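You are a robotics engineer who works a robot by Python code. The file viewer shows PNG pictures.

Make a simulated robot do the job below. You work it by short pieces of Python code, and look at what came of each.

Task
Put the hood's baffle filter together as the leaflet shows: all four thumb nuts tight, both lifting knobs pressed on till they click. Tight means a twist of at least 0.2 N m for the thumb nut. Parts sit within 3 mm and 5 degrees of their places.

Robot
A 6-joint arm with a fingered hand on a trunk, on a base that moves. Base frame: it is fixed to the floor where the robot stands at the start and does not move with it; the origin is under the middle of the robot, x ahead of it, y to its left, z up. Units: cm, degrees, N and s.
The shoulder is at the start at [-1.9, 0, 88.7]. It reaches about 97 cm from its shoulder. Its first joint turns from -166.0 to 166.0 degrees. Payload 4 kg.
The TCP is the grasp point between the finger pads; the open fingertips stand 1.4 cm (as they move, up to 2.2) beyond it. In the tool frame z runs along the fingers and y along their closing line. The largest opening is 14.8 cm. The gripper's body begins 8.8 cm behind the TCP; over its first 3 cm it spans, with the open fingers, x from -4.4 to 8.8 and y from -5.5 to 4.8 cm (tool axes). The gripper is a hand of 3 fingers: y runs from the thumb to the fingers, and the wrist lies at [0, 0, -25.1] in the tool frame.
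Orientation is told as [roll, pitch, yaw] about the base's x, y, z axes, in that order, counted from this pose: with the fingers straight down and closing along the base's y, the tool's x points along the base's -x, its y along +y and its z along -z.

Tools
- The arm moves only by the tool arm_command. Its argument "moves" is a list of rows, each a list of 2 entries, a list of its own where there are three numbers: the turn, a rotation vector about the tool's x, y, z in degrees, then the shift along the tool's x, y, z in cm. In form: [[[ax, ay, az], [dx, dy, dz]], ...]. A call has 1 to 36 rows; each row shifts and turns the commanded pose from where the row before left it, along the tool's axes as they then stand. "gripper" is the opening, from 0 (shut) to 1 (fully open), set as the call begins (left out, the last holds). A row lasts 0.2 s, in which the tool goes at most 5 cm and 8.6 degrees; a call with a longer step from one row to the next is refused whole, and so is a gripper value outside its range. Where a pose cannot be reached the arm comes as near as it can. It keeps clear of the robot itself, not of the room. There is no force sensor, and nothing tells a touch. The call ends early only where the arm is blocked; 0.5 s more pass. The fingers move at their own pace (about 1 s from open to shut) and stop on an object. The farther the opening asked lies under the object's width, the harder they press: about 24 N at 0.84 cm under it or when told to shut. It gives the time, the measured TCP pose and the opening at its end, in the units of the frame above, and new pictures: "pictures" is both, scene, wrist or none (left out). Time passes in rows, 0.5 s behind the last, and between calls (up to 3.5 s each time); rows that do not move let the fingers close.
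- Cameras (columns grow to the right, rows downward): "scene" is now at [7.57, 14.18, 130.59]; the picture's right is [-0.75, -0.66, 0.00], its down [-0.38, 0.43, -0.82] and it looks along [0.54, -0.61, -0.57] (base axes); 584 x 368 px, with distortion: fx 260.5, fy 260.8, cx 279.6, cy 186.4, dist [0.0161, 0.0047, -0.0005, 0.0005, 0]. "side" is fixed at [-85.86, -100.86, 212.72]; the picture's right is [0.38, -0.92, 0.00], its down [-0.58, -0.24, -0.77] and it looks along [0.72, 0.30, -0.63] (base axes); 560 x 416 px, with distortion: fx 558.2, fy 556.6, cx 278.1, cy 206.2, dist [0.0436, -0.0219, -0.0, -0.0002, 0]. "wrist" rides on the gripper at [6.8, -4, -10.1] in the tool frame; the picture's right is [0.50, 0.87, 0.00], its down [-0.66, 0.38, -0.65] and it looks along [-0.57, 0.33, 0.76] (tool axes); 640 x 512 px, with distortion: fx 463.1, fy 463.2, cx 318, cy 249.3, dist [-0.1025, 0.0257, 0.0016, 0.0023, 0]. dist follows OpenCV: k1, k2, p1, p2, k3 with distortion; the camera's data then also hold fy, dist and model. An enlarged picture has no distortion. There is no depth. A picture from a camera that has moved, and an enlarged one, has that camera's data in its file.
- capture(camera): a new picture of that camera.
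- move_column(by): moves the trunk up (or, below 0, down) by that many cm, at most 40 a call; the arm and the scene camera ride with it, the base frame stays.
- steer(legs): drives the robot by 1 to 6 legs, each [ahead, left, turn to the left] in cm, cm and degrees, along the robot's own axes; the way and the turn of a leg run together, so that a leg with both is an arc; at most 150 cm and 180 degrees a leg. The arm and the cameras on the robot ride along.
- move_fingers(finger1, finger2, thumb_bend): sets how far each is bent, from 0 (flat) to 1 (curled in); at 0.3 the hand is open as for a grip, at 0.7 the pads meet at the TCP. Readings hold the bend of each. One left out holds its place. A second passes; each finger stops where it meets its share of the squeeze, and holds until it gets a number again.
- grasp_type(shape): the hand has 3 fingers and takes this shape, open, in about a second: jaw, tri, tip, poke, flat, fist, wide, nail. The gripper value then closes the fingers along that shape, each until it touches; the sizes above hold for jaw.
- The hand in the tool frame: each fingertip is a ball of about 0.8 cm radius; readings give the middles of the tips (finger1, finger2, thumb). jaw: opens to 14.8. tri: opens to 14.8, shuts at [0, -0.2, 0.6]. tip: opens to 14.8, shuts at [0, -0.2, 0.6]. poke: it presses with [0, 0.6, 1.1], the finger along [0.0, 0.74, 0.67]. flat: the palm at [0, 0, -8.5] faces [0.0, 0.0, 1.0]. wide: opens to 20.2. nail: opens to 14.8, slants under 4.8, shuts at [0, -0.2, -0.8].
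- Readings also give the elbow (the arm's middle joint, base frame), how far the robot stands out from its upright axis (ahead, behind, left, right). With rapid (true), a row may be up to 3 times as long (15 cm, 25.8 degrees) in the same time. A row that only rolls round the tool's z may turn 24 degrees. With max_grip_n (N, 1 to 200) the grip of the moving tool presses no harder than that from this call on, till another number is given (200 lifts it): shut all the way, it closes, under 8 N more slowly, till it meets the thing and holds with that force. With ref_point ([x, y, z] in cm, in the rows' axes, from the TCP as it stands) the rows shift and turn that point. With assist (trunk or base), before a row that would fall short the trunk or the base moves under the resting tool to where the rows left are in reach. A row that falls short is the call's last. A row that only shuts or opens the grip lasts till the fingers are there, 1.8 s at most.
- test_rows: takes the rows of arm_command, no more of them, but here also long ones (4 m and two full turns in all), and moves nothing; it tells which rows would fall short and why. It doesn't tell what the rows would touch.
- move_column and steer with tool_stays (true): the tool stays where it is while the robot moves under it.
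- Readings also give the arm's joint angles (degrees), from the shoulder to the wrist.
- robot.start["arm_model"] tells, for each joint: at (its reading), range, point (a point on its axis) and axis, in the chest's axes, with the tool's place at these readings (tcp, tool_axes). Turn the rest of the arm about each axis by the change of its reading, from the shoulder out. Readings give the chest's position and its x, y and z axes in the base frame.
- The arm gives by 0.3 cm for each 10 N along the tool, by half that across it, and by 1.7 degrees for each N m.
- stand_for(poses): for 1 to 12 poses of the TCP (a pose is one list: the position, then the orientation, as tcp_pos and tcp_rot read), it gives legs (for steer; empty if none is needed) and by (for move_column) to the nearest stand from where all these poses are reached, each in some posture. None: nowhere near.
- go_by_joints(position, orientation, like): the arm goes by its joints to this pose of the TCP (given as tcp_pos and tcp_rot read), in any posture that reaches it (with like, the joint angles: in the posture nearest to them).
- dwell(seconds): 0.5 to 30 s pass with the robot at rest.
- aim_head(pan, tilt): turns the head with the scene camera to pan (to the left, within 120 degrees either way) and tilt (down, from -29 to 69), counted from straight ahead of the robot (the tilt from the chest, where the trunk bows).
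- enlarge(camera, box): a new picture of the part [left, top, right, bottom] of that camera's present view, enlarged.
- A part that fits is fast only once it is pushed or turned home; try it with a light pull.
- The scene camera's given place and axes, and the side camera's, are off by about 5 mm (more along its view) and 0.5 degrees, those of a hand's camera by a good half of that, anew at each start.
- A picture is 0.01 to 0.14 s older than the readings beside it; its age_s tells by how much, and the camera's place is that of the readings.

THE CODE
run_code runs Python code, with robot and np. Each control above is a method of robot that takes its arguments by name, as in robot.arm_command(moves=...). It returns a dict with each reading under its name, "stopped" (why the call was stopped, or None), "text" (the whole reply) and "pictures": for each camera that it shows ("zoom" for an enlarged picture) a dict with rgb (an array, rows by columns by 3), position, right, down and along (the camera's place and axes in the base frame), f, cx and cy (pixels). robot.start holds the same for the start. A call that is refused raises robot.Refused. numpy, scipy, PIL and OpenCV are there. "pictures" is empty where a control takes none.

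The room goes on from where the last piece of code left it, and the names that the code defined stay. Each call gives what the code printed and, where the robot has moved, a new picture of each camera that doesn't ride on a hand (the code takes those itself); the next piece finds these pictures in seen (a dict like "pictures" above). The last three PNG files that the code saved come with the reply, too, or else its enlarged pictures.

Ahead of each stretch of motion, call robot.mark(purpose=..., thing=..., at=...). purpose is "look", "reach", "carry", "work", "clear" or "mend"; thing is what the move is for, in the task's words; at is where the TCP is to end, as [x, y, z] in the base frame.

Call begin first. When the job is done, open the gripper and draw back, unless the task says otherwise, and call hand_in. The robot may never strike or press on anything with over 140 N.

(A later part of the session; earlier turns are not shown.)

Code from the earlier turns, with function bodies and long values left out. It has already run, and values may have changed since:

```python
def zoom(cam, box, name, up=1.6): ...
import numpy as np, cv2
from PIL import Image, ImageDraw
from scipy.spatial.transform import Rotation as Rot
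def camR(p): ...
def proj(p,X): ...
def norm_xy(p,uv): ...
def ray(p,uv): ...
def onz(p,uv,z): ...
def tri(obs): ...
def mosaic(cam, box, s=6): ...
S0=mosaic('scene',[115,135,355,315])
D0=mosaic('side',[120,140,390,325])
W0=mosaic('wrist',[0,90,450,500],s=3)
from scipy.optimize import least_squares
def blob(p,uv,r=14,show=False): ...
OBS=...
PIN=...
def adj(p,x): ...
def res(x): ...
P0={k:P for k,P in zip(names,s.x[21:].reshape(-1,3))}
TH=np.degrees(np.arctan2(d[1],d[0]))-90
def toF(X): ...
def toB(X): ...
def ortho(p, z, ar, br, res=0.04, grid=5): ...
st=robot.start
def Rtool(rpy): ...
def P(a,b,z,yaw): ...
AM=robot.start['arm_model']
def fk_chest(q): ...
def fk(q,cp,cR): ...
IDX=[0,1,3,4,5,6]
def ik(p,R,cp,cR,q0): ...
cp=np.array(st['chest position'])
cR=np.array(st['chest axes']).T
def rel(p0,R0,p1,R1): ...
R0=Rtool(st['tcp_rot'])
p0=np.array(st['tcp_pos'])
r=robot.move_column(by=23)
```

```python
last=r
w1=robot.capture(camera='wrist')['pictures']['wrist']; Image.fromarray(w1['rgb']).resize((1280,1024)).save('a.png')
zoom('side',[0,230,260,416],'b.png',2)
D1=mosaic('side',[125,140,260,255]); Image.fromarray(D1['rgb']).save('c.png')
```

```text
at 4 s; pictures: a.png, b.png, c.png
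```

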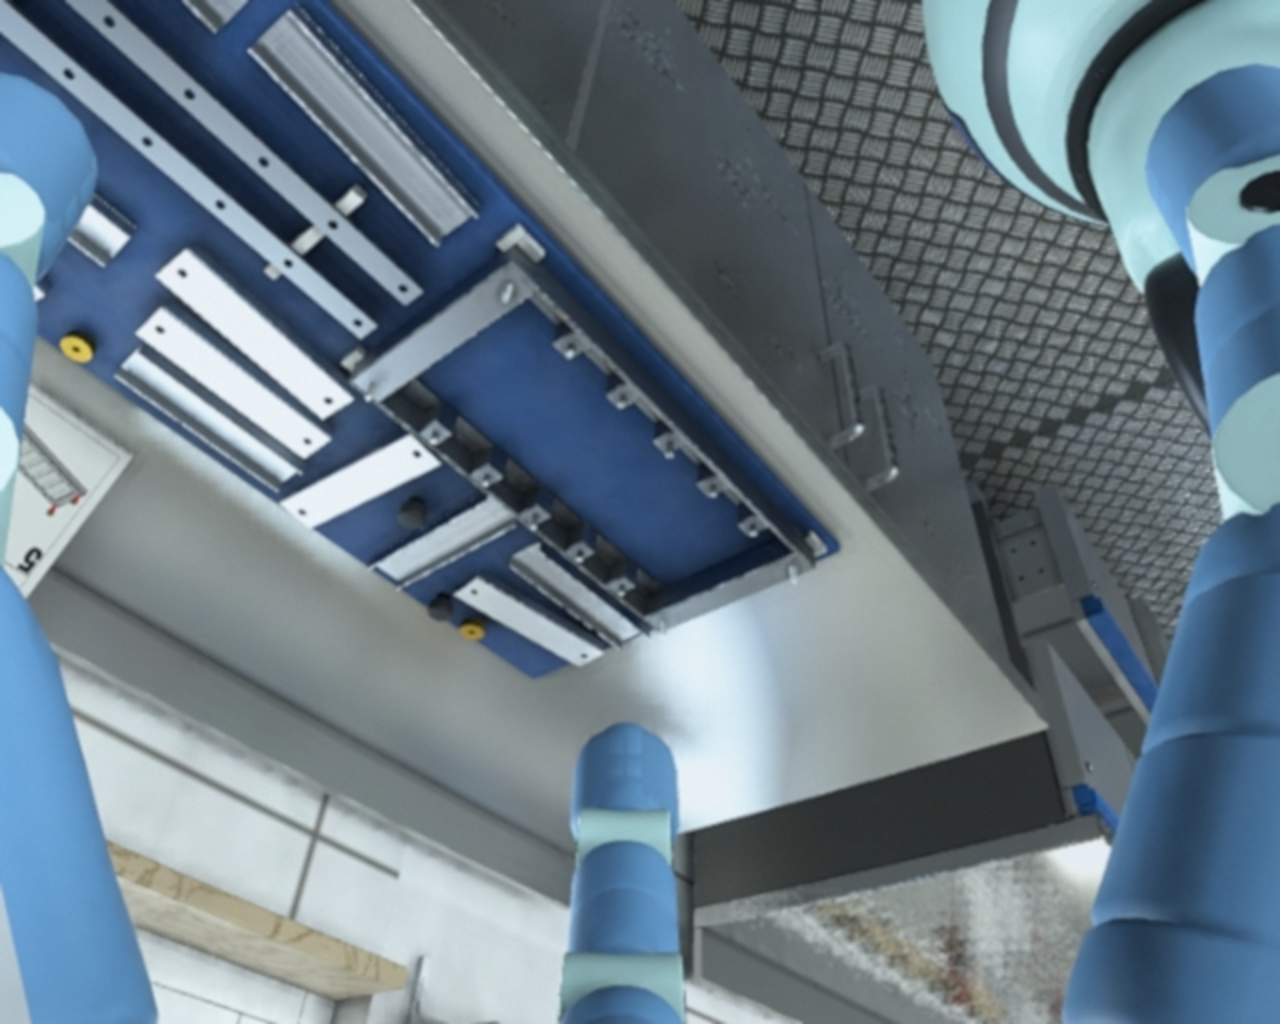

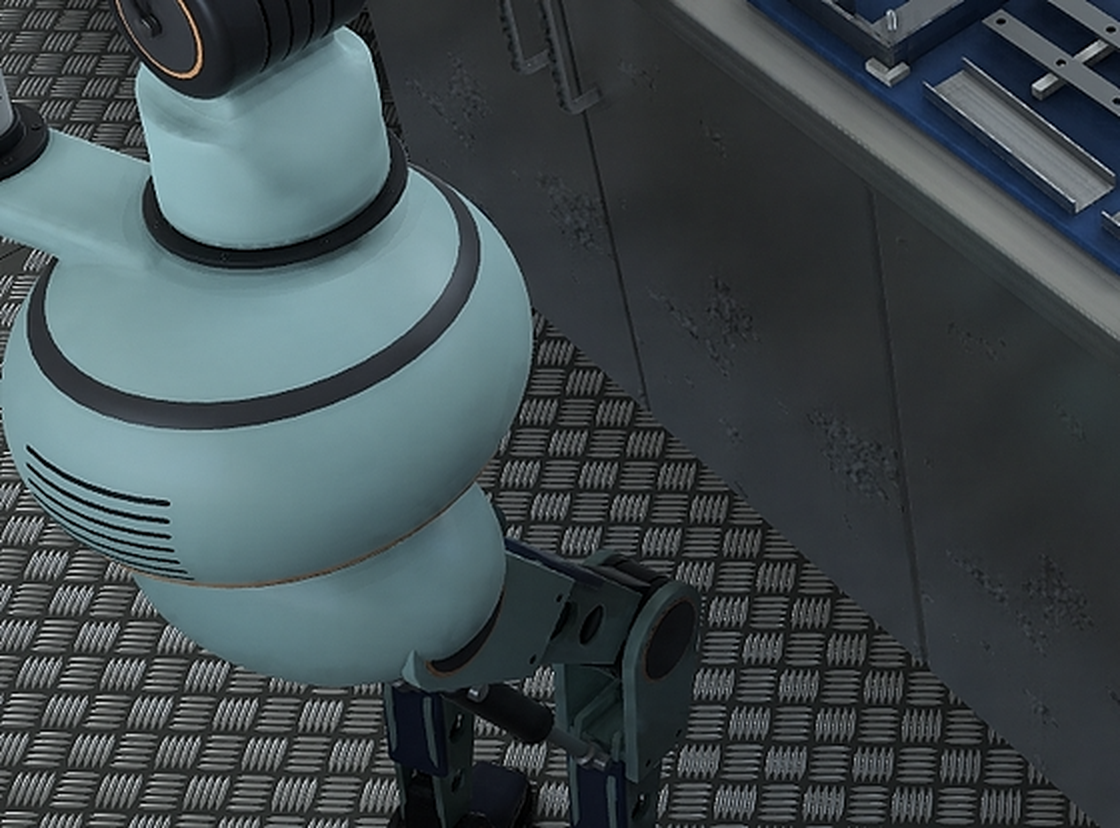

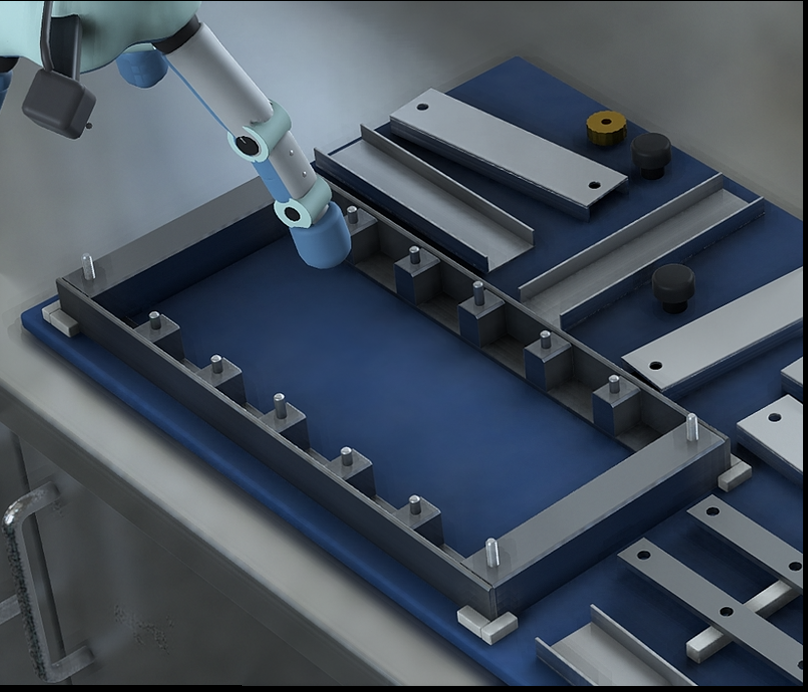

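```python
def leg_to(a,b,head,cur):
    x,y,h=cur; T=toB([a,b,0])[:2]; d=Rot.from_euler('z',-h,degrees=True).as_matrix()[:2,:2]@(T-[x,y])
    th=np.radians(head-h)
    if abs(th)>1e-4:
        V=np.array([[np.sin(th)/th,-(1-np.cos(th))/th],[(1-np.cos(th))/th,np.sin(th)/th]]); d=np.linalg.solve(V,d)
    return [float(d[0]),float(d[1]),float(head-h)]
L=leg_to(-40.2,-16,TH,last['robot x, y, heading']); print(L)
robot.mark(purpose='reach',thing='first channel (stand square to the counter)',at=[-9.5,-42.0,136.5])
last=robot.steer(legs=[L]); print(last['text']); print(toF(list(last['robot x, y, heading'][:2])+[0]))
```

```text
[2.813472110407789, -12.434377104663568, -20.997656324436193]
t: 6.1
tcp_pos: [-9.46, -41.99, 136.53]
tcp_rot: [-0.2, -6.2, -20.3]
grip_width: 14.8
shape: jaw
bend: [0.3, 0.3, 0.3]
fingertips: [[7.12, 4.07, 0.56], [-7.15, 4.1, 0.59], [0.04, -8.18, 0.58]]
joint angles: [100.2, -8.4, 0.0, 86.9, 13.9, 103.4, 172.3]
elbow: [3.89, -11.92, 150.14]
trunk travel left (down, up): [-27.8, 3.8]
robot x, y, heading: [0.74, -12.49, -21.0]
stands out: [26.0, 27.5, 36.2, 40.1]
chest position: [-4.39, -10.75, 113.3]
chest axes: [[0.9271, -0.3521, -0.1284], [0.3551, 0.9348, 0.0004], [0.1199, -0.0459, 0.9917]]
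head pan, tilt: [-48.5, 34.8]
[-40.16537249 -15.72139273   0.        ]
at 6 s; pictures: scene, side
```

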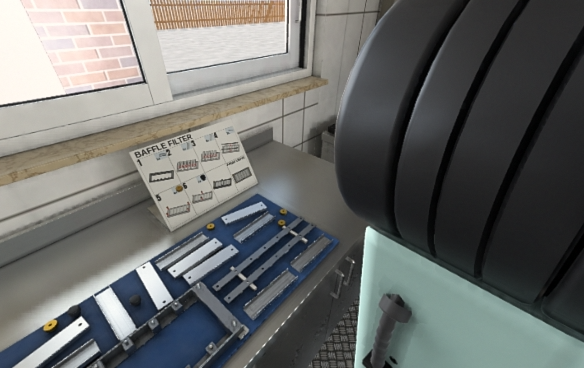

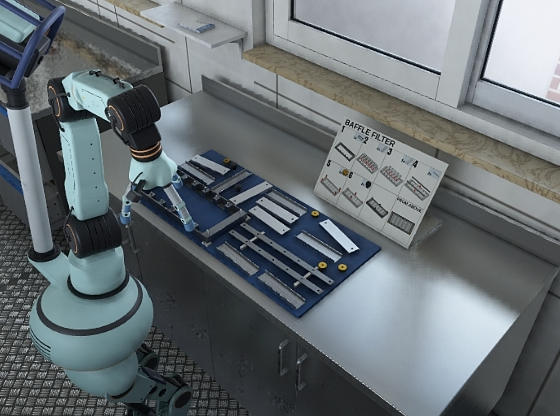

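```python
robot.mark(purpose='look',thing='frame and parts on the mat',at=last['tcp_pos'])
last=robot.aim_head(pan=-18,tilt=47); print(last['text'])
sc=last['pictures']['scene']; print(toF(sc['position']))
print(proj(sc,toB([[28,22,89],[28,-62,89],[-12,22,89],[-12,-62,89]])))
```

```text
t: 7.5
tcp_pos: [-9.46, -41.96, 136.55]
tcp_rot: [-0.2, -6.2, -20.3]
grip_width: 14.8
shape: jaw
bend: [0.3, 0.3, 0.3]
fingertips: [[7.12, 4.07, 0.56], [-7.15, 4.1, 0.59], [0.04, -8.18, 0.58]]
joint angles: [100.2, -8.4, 0.0, 86.9, 13.9, 103.4, 172.3]
elbow: [3.81, -11.95, 150.14]
trunk travel left (down, up): [-27.8, 3.8]
robot x, y, heading: [0.74, -12.52, -21.0]
stands out: [26.0, 27.5, 35.4, 40.1]
chest position: [-4.37, -10.74, 113.3]
chest axes: [[0.927, -0.3524, -0.1284], [0.3554, 0.9347, 0.0], [0.12, -0.0456, 0.9917]]
head pan, tilt: [-18.1, 47.0]
[-35.35384735   2.52432528 153.16      ]
[[161.26891915 199.21872428]
 [387.47887363 148.31984551]
 [163.14198645 331.20535714]
 [468.43662132 231.81276033]]
at 7 s; pictures: scene, side
```

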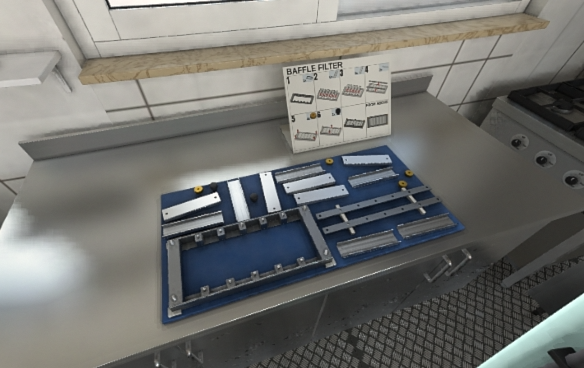

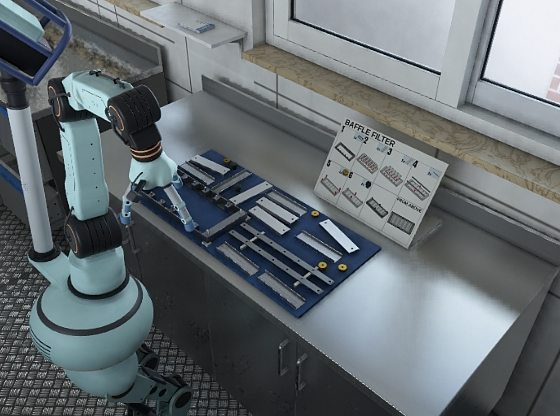

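```python
S1=mosaic('scene',[152,140,475,335])
PF={k:toF(v) for k,v in P0.items()}
def pnp(p,pts,uvs,w=None,prior=(2.0,2.0)):
    pts=np.array(pts);uvs=np.array(uvs)
    f=lambda x: np.r_[(proj(adj(p,x),pts)-uvs).ravel(),x[:3]/prior[0],x[3:]/prior[1]]
    s=least_squares(f,np.zeros(6),loss='soft_l1'); return adj(p,s.x),s.x,s.fun[:-6].reshape(-1,2)
im=S1['rgb'].copy()
for k in OBS:
    uv=proj(S1,P0[k])[0]; cv2.drawMarker(im,(int(uv[0]),int(uv[1])),(255,0,0),0,7)
Image.fromarray(im).save('a.png'); print(im.shape)
```

```text
(1164, 1922, 3)
at 7 s; pictures: a.png
```

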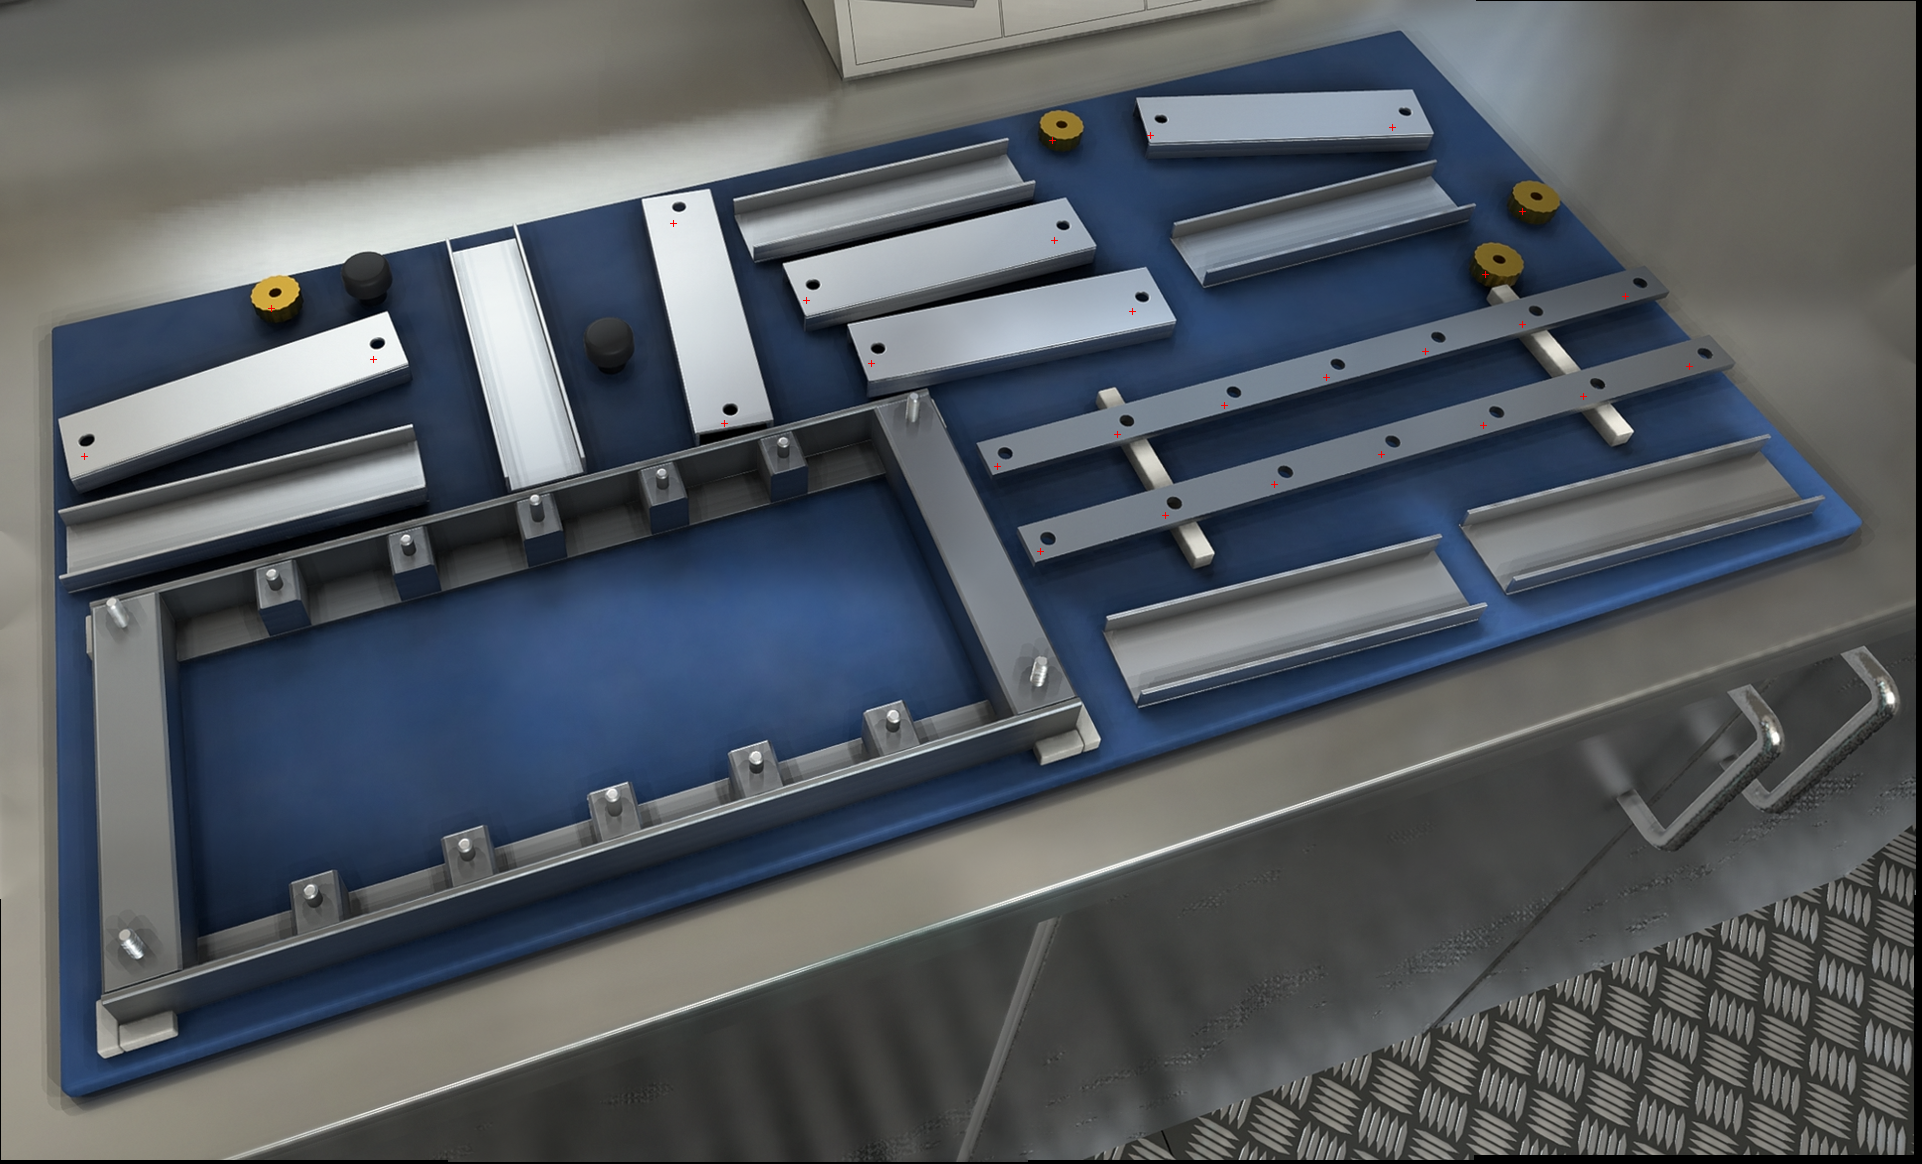

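```python
T1={'c1a':(86,440),'c1b':(377,343),'c2a':(679,207),'c2b':(730,409),'c3a':(812,285),'c3b':(1063,226),'c4a':(877,348),'c4b':(1142,297),'c5a':(1161,119),'c5b':(1405,112),
'n1':(275,293),'n2':(1061,125),'n3':(1498,259),'n4':(1536,196)}
for i,uv in enumerate([(1005,453),(1127,421),(1233,392),(1338,364),(1438,338),(1536,311),(1640,283)]): T1['b1_%d'%i]=uv
for i,uv in enumerate([(1048,539),(1174,503),(1285,471),(1393,441),(1496,412),(1597,384),(1705,354)]): T1['b2_%d'%i]=uv
for k,uv in T1.items(): OBS[k]['T']=blob(S1,uv,r=12)
for k,uv in {'pf1':(271,574),'pf2':(406,539),'pf3':(534,500),'pf4':(661,473),'pf5':(783,442),'pn1':(309,890),'pn2':(464,844),'pn3':(612,794),'pn4':(756,757),'pn5':(893,715),'sfl':(112,603),'sfr':(913,397),'snl':(124,934),'snr':(1041,661)}.items():
    PIN.setdefault(k,{})['T']=uv
PIN['sfl']['S']=(146,485); PIN['pn3']['S']=(795,588)
for k,uv in {'pn1':(154,315),'pn2':(216,359),'pn3':(279,397),'snl':(86,258)}.items():
    PIN[k]['D']=tuple(np.array(uv)-[D1['cx'],D1['cy']]+[D0['cx'],D0['cy']])
W1=w1
for k,uv in {'c1a':(584,656),'c1b':(473,591),'c2a':(302,512),'c2b':(417,454),'c3a':(308,441),'c3b':(160,329),'c4a':(328,401),'c4b':(182,273),'b1_0':(358,325),'b1_1':(288,263),'b1_2':(220,205),'b1_3':(147,142),'b1_4':(69,74),'b2_0':(403,288),'b2_1':(333,225),'b2_2':(263,162),'b2_3':(189,94),'b2_4':(109,21),'n2':(76,349)}.items():
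    OBS[k]['V']=blob(w1,(np.array(uv)+.5)/2-.5,r=4)
CAM=dict(S=S0,D=D0,W=W0,T=S1,V=w1); MOUNT=dict(S=0,T=0,D=1,W=2,V=2)
def adjc(p,x):  # correction in the camera's own axes
    q=dict(p); R0=camR(p); R=R0@Rot.from_rotvec(np.radians(x[3:6])).as_matrix()
    q['position']=np.array(p['position'])+R0@x[:3]; q['right'],q['down'],q['along']=R.T; return q
names=list(OBS)+list(PIN); ALL={**OBS,**PIN}
X0=np.array([P0[k] if k in P0 else tri([(CAM[c],uv) for c,uv in ALL[k].items()])[0] for k in names])
cl=list(CAM)
def cams_of(x): return {c:adjc(CAM[c],x[6*MOUNT[c]:6*MOUNT[c]+6]+x[18+6*i:24+6*i]) for i,c in enumerate(cl)}
n0=18+6*len(cl)
def res(x):
    cams=cams_of(x); z=x[n0:n0+3]; X=x[n0+3:].reshape(-1,3); r=[]
    for c in cl:
        ii=[i for i,k in enumerate(names) if c in ALL[k]]
        sg=np.array([0.6 if names[i] in OBS else 1.5 for i in ii])[:,None]
        r+=list(((proj(cams[c],X[ii])-np.array([ALL[names[i]][c] for i in ii]))/sg).ravel())
    for k,Pp in zip(names,X):
        g={'c':0,'b':1,'n':2}.get(k[0])
        if g is not None: r.append((Pp[2]-z[g])/0.01)
    r+=list(x[0:3]/[.35,.35,.6])+list(x[3:6]/.35)+list(x[6:9]/[.35,.35,.6])+list(x[9:12]/.35)+list(x[12:15]/[.2,.2,.35])+list(x[15:18]/.2)
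    r+=list(x[18:n0]/0.08)
    return np.array(r)
s=least_squares(res,np.r_[np.zeros(n0),89.9,90,89.9,X0.ravel()],loss='soft_l1')
print(s.cost,s.x[:n0].reshape(-1,6).round(2),s.x[n0:n0+3])
P0={k:Pp for k,Pp in zip(names,s.x[n0+3:].reshape(-1,3))}
CA=cams_of(s.x); MNT=s.x[:18].reshape(3,6)
C0=np.mean([P0[k] for k in ['pf1','pf2','pf4','pf5','pn1','pn2','pn4','pn5']],0); C0[2]=0
d=(P0['sfl']-P0['sfr']+P0['snl']-P0['snr']); TH=np.degrees(np.arctan2(d[1],d[0]))-90
RF=Rot.from_euler('z',TH,degrees=True).as_matrix(); print(C0,TH)
for k in names: print(k,toF(P0[k]).round(2),end='; ')
ZC=s.x[n0]
Image.fromarray(ortho(CA['T'],ZC,(-12,30),(-20,24),0.03)).save('a.png')
Image.fromarray(ortho(CA['T'],ZC,(-12,30),(-63,-14),0.03)).save('b.png')
```

```text
9.91080846511418 [[ 0.12  0.11  1.03 -0.49 -0.2  -0.09]
 [-0.01 -0.13 -0.13  0.18 -0.13 -0.13]
 [ 0.07  0.02  0.04 -0.07 -0.03  0.08]
 [-0.01  0.    0.02 -0.01 -0.   -0.01]
 [-0.   -0.01 -0.    0.01 -0.01 -0.01]
 [-0.02 -0.02 -0.01  0.02 -0.04  0.01]
 [ 0.02  0.   -0.01 -0.01 -0.01  0.01]
 [ 0.03  0.02  0.01 -0.03  0.03  0.  ]] [89.73228181 89.85017124 89.75889925]
[ 43.93037655 -12.43679383   0.        ] -21.067069477116902
c1a [19.66 20.37 89.73]; c1b [21.58  5.69 89.73]; c2a [ 26.53 -12.08  89.73]; c2b [ 11.79 -10.66  89.73]; c3a [ 18.57 -17.39  89.73]; c3b [ 18.56 -32.21  89.73]; c4a [ 13.28 -19.17  89.73]; c4b [ 12.35 -33.96  89.73]; c5a [ 24.92 -41.61  89.73]; c5b [ 21.05 -55.91  89.73]; b1_0 [  4.98 -22.74  89.85]; b1_1 [  4.97 -29.34  89.85]; b1_2 [  4.97 -35.35  89.85]; b1_3 [  4.97 -41.37  89.85]; b1_4 [  4.97 -47.36  89.85]; b1_5 [  4.97 -53.37  89.85]; b1_6 [  4.97 -59.98  89.85]; b2_0 [ -0.18 -22.66  89.85]; b2_1 [ -0.19 -29.27  89.85]; b2_2 [ -0.2  -35.28  89.85]; b2_3 [ -0.19 -41.29  89.85]; b2_4 [ -0.19 -47.29  89.85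]; b2_5 [ -0.2  -53.29  89.85]; b2_6 [ -0.2  -59.91  89.85]; n1 [26.83 10.43 89.76]; n2 [ 26.26 -35.72  89.76]; n3 [  8.84 -53.87  89.76]; n4 [ 12.43 -58.89  89.76]; pf1 [ 7.38 12.   92.07]; pf2 [ 7.45  6.   92.01]; pf3 [7.390e+00 1.000e-02 9.251e+01]; pf4 [ 7.4  -5.99 92.05]; pf5 [  7.38 -12.    92.04]; pn1 [-7.4  12.   92.08]; pn2 [-7.41  6.01 92.06]; pn4 [-7.41 -6.01 92.05]; pn5 [ -7.38 -12.01  92.04]; sfr [  7.41 -18.62  92.94]; snl [-7.37 18.61 92.94]; snr [ -7.42 -18.6   92.98]; pn3 [-7.400e+00 -1.000e-02  9.255e+01]; sfl [ 7.37 18.58 92.97];
at 7 s; pictures: a.png, b.png
```

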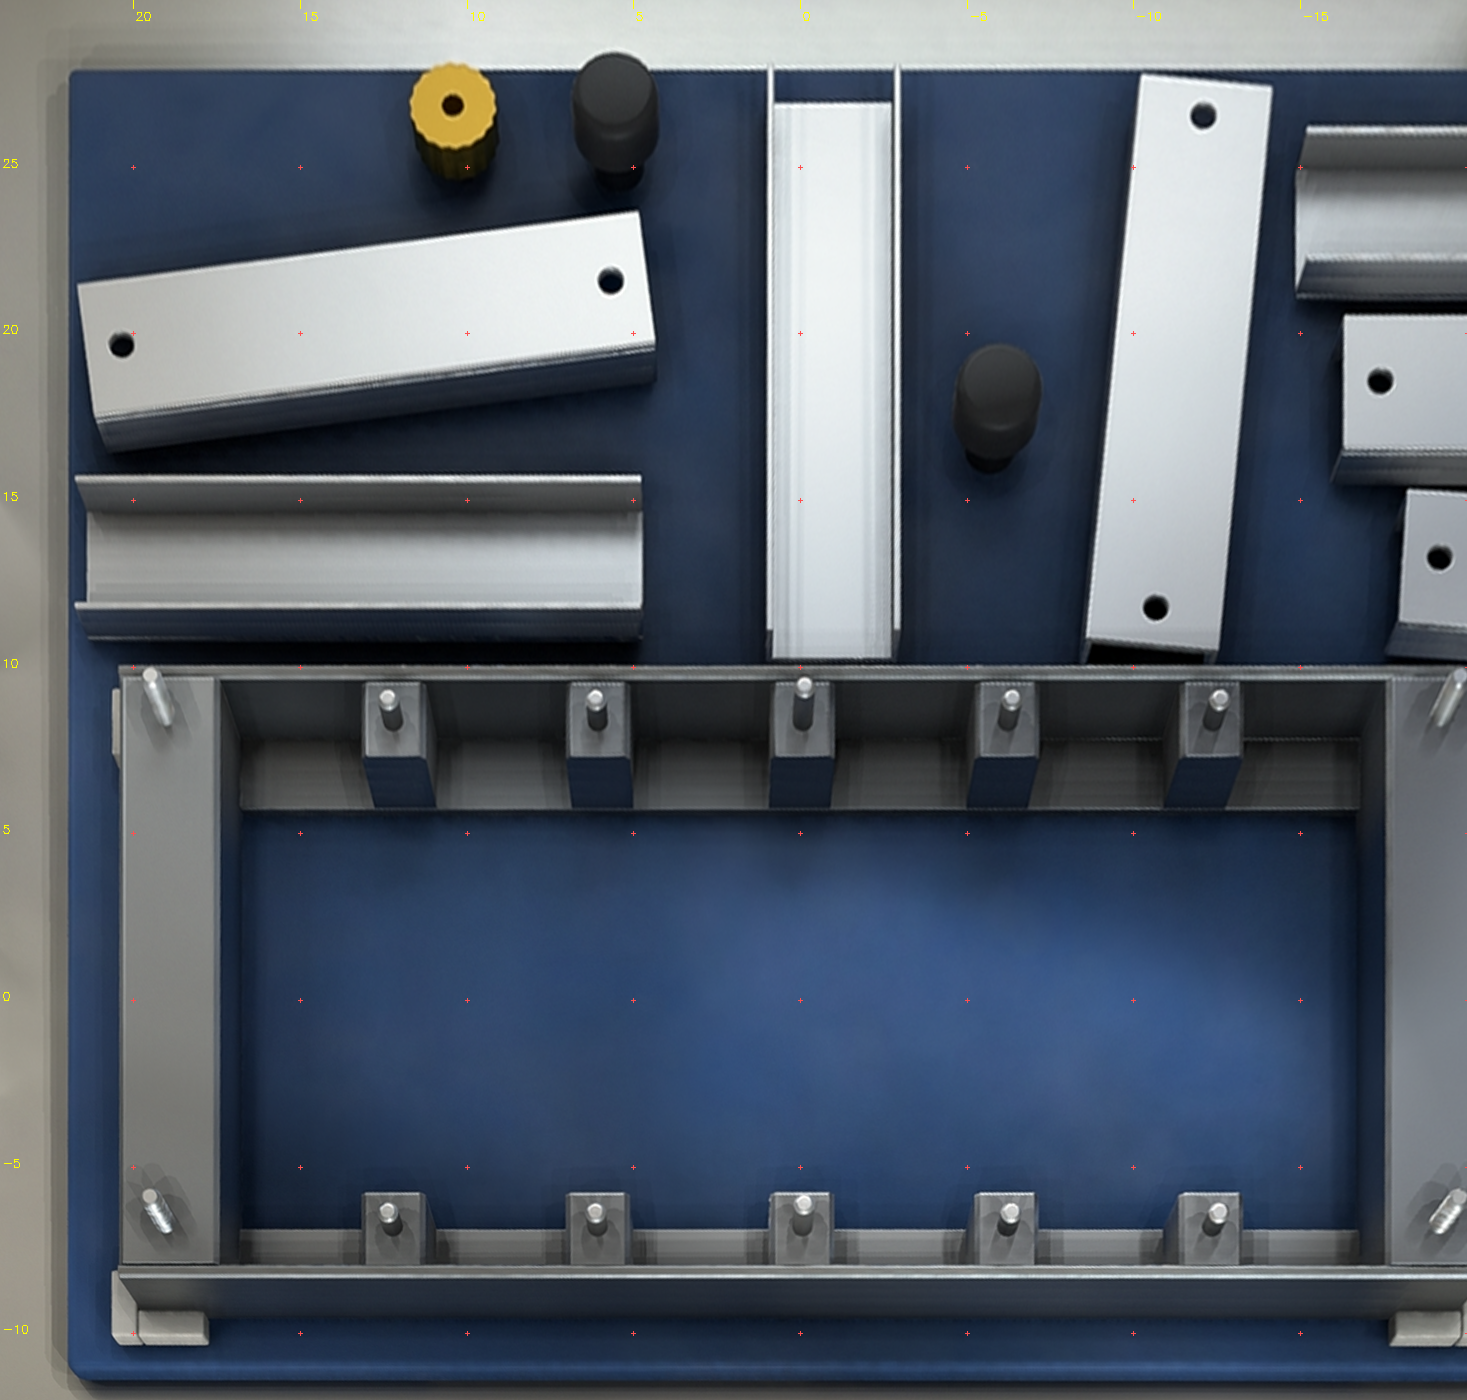

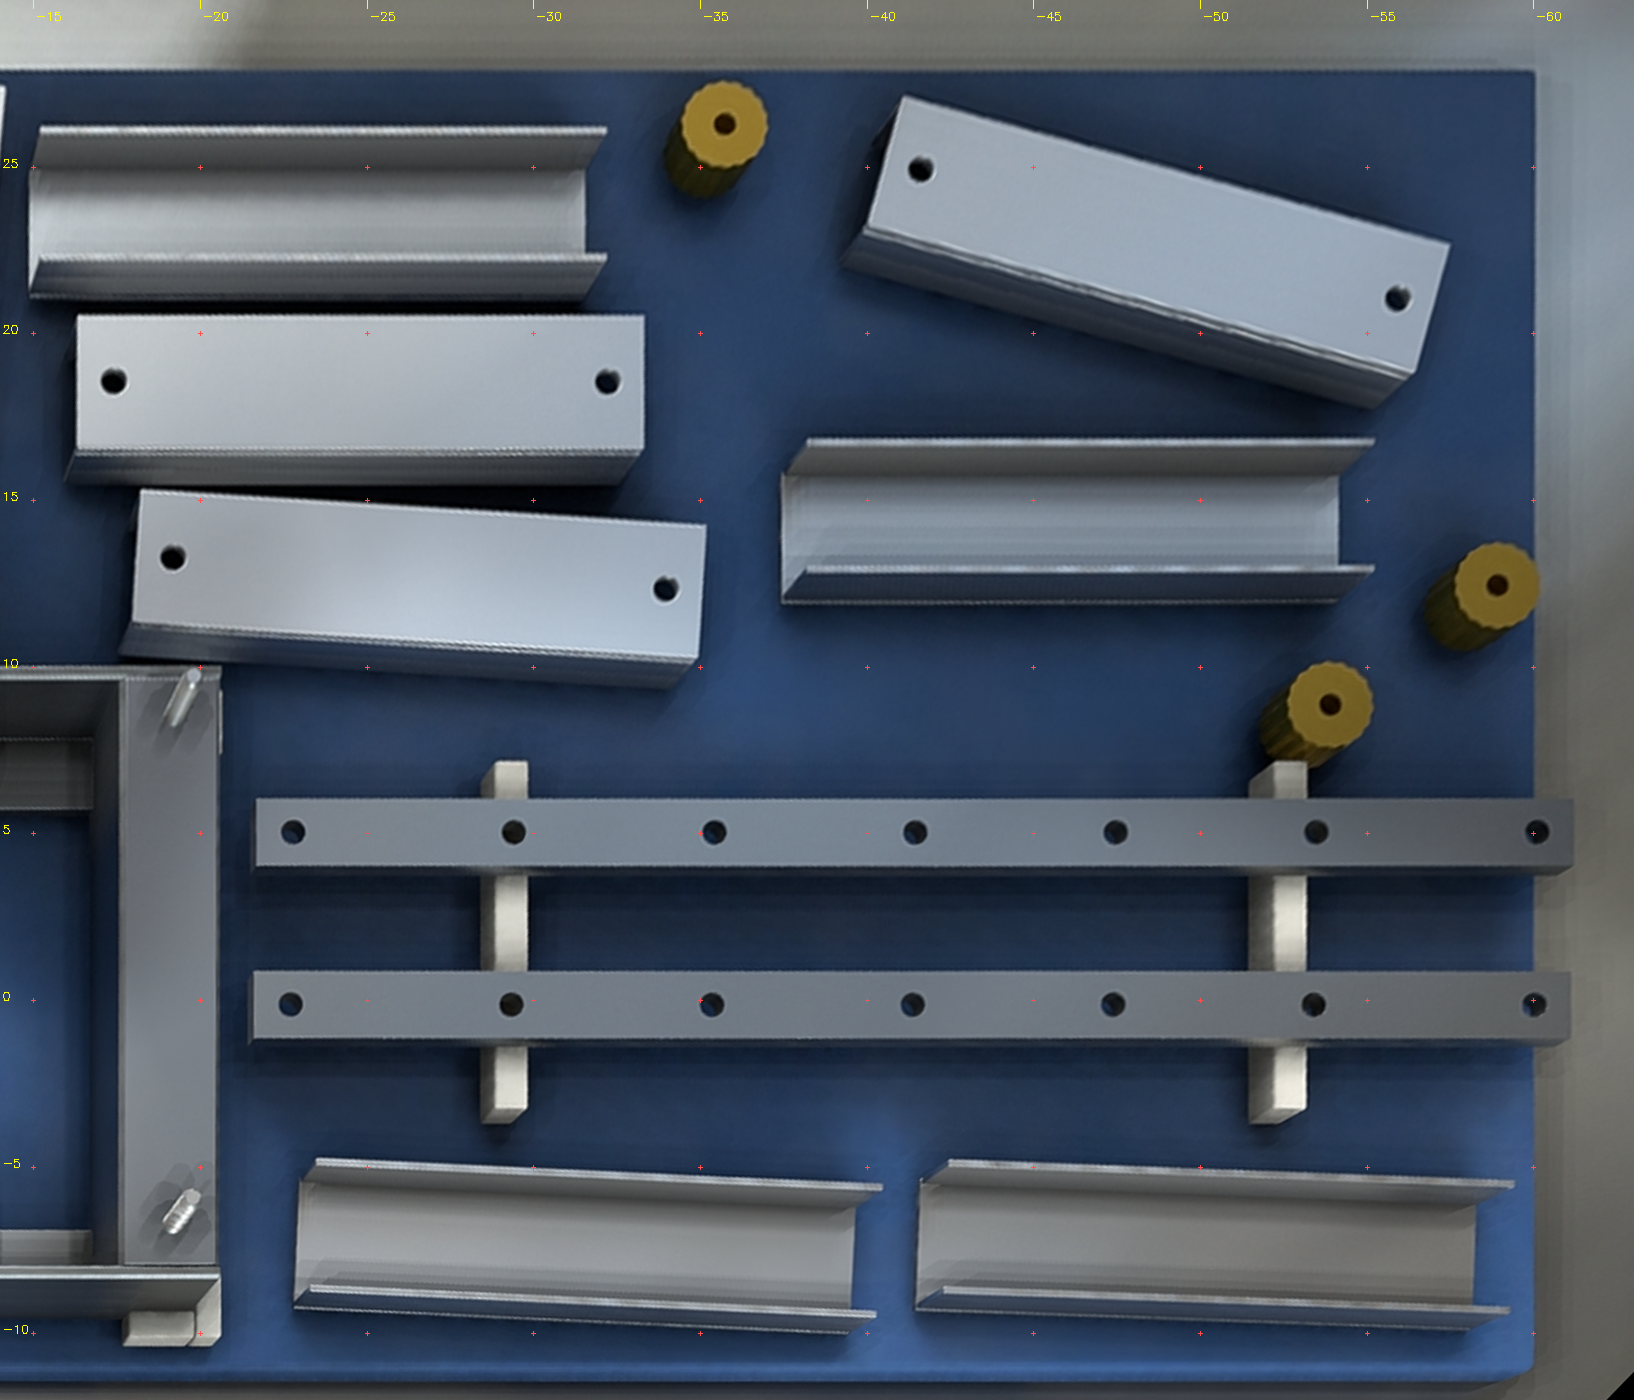

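```python
ZM=ZC-1.2
PARTS={'ch1':(13.73,13.26,90),'ch2':(19.57,-1.02,0),'ch3':(24.21,-23.7,90),'ch4':(14.85,-46.72,90),'ch5':(-7.13,-31.88,90-2.58),'ch6':(-7.10,-50.86,90-2.17)}
for c in ['c1','c2','c3','c4','c5']:
    A,B=toF(P0[c+'a']),toF(P0[c+'b']); d=A-B; PARTS[c]=((A[0]+B[0])/2,(A[1]+B[1])/2,np.degrees(np.arctan2(d[1],d[0])))
for c in ['b1','b2']:
    A,B=toF(P0[c+'_0']),toF(P0[c+'_6']); d=A-B; PARTS[c]=((A[0]+B[0])/2,(A[1]+B[1])/2,np.degrees(np.arctan2(d[1],d[0])))
print({k:np.round(v,2) for k,v in PARTS.items()})
def box_edges(lo,hi):
    E=[]
    for ax in range(3):
        o=[i for i in range(3) if i!=ax]
        for s1 in (0,1):
            for s2 in (0,1):
                p=np.array(lo,float); p[o[0]]=(lo,hi)[s1][o[0]]; p[o[1]]=(lo,hi)[s2][o[1]]; q=p.copy(); q[ax]=hi[ax]; E.append((p,q))
    return E
def circ(c,r,n=20):
    t=np.linspace(0,2*np.pi,n+1); Pp=np.stack([c[0]+r*np.cos(t),c[1]+r*np.sin(t),np.full(n+1,c[2])],1); return [(Pp[i],Pp[i+1]) for i in range(n)]
HF=2.75; HB=2.6; HL=0.2
def frame_edges():
    E=box_edges([-8.9,-20.1,ZM],[8.9,20.1,ZM+HF])+box_edges([-8.6,-17.1,ZM+HL],[8.6,17.1,ZM+HF])
    for sg in (-1,1):
        for b in (-12,-6,0,6,12):
            E+=box_edges([min(sg*6.4,sg*8.6),b-.9,ZM+HL],[max(sg*6.4,sg*8.6),b+.9,ZM+HB]); E+=circ([sg*7.4,b,ZM+HB],.3)+circ([sg*7.4,b,ZM+(3.5 if b else 4.0)],.22)
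        for b in (-18.6,18.6): E+=circ([sg*7.4,b,ZM+HF],.3)+circ([sg*7.4,b,ZM+4.42],.25)
    return E
def draw(p,E,name=None,crop=None,up=1,col=(255,0,0),im=None):
    if crop is None: crop=(0,0,p['rgb'].shape[1],p['rgb'].shape[0])
    if im is None:
        im=np.array(Image.fromarray(p['rgb']).crop(crop).resize((int((crop[2]-crop[0])*up),int((crop[3]-crop[1])*up)),Image.BICUBIC))
    for A,B in E:
        n=1 if 'dist' not in p else 6
        X=toB(np.linspace(A,B,n+1))
        if ((X-p['position'])@p['along']).min()<1: continue
        uv=(proj(p,X)-crop[:2]+.5)*up-.5
        if np.abs(uv).max()>2e4: continue
        cv2.polylines(im,[np.round(uv*16).astype(np.int32)],False,col,1,cv2.LINE_AA,4)
    if name: Image.fromarray(im).save(name)
    return im
draw(CA['T'],frame_edges(),'a.png',crop=(600,370,1130,830),up=3)
draw(CA['S'],frame_edges(),'b.png',crop=(850,200,1350,620),up=3)
draw(CA['W'],frame_edges(),'c.png',crop=(380,500,1000,1020),up=2.5);
```

```text
{'ch1': array([13.73, 13.26, 90.  ]), 'ch2': array([19.57, -1.02,  0.  ]), 'ch3': array([ 24.21, -23.7 ,  90.  ]), 'ch4': array([ 14.85, -46.72,  90.  ]), 'ch5': array([ -7.13, -31.88,  87.42]), 'ch6': array([ -7.1 , -50.86,  87.83]), 'c1': array([20.62, 13.03, 97.46]), 'c2': array([ 19.16, -11.37,  -5.51]), 'c3': array([ 18.57, -24.8 ,  89.97]), 'c4': array([ 12.81, -26.57,  86.37]), 'c5': array([ 22.99, -48.76,  74.85]), 'b1': array([  4.97, -41.36,  90.  ]), 'b2': array([ -0.19, -41.29,  89.98])}
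at 7 s; pictures: a.png, b.png, c.png
```

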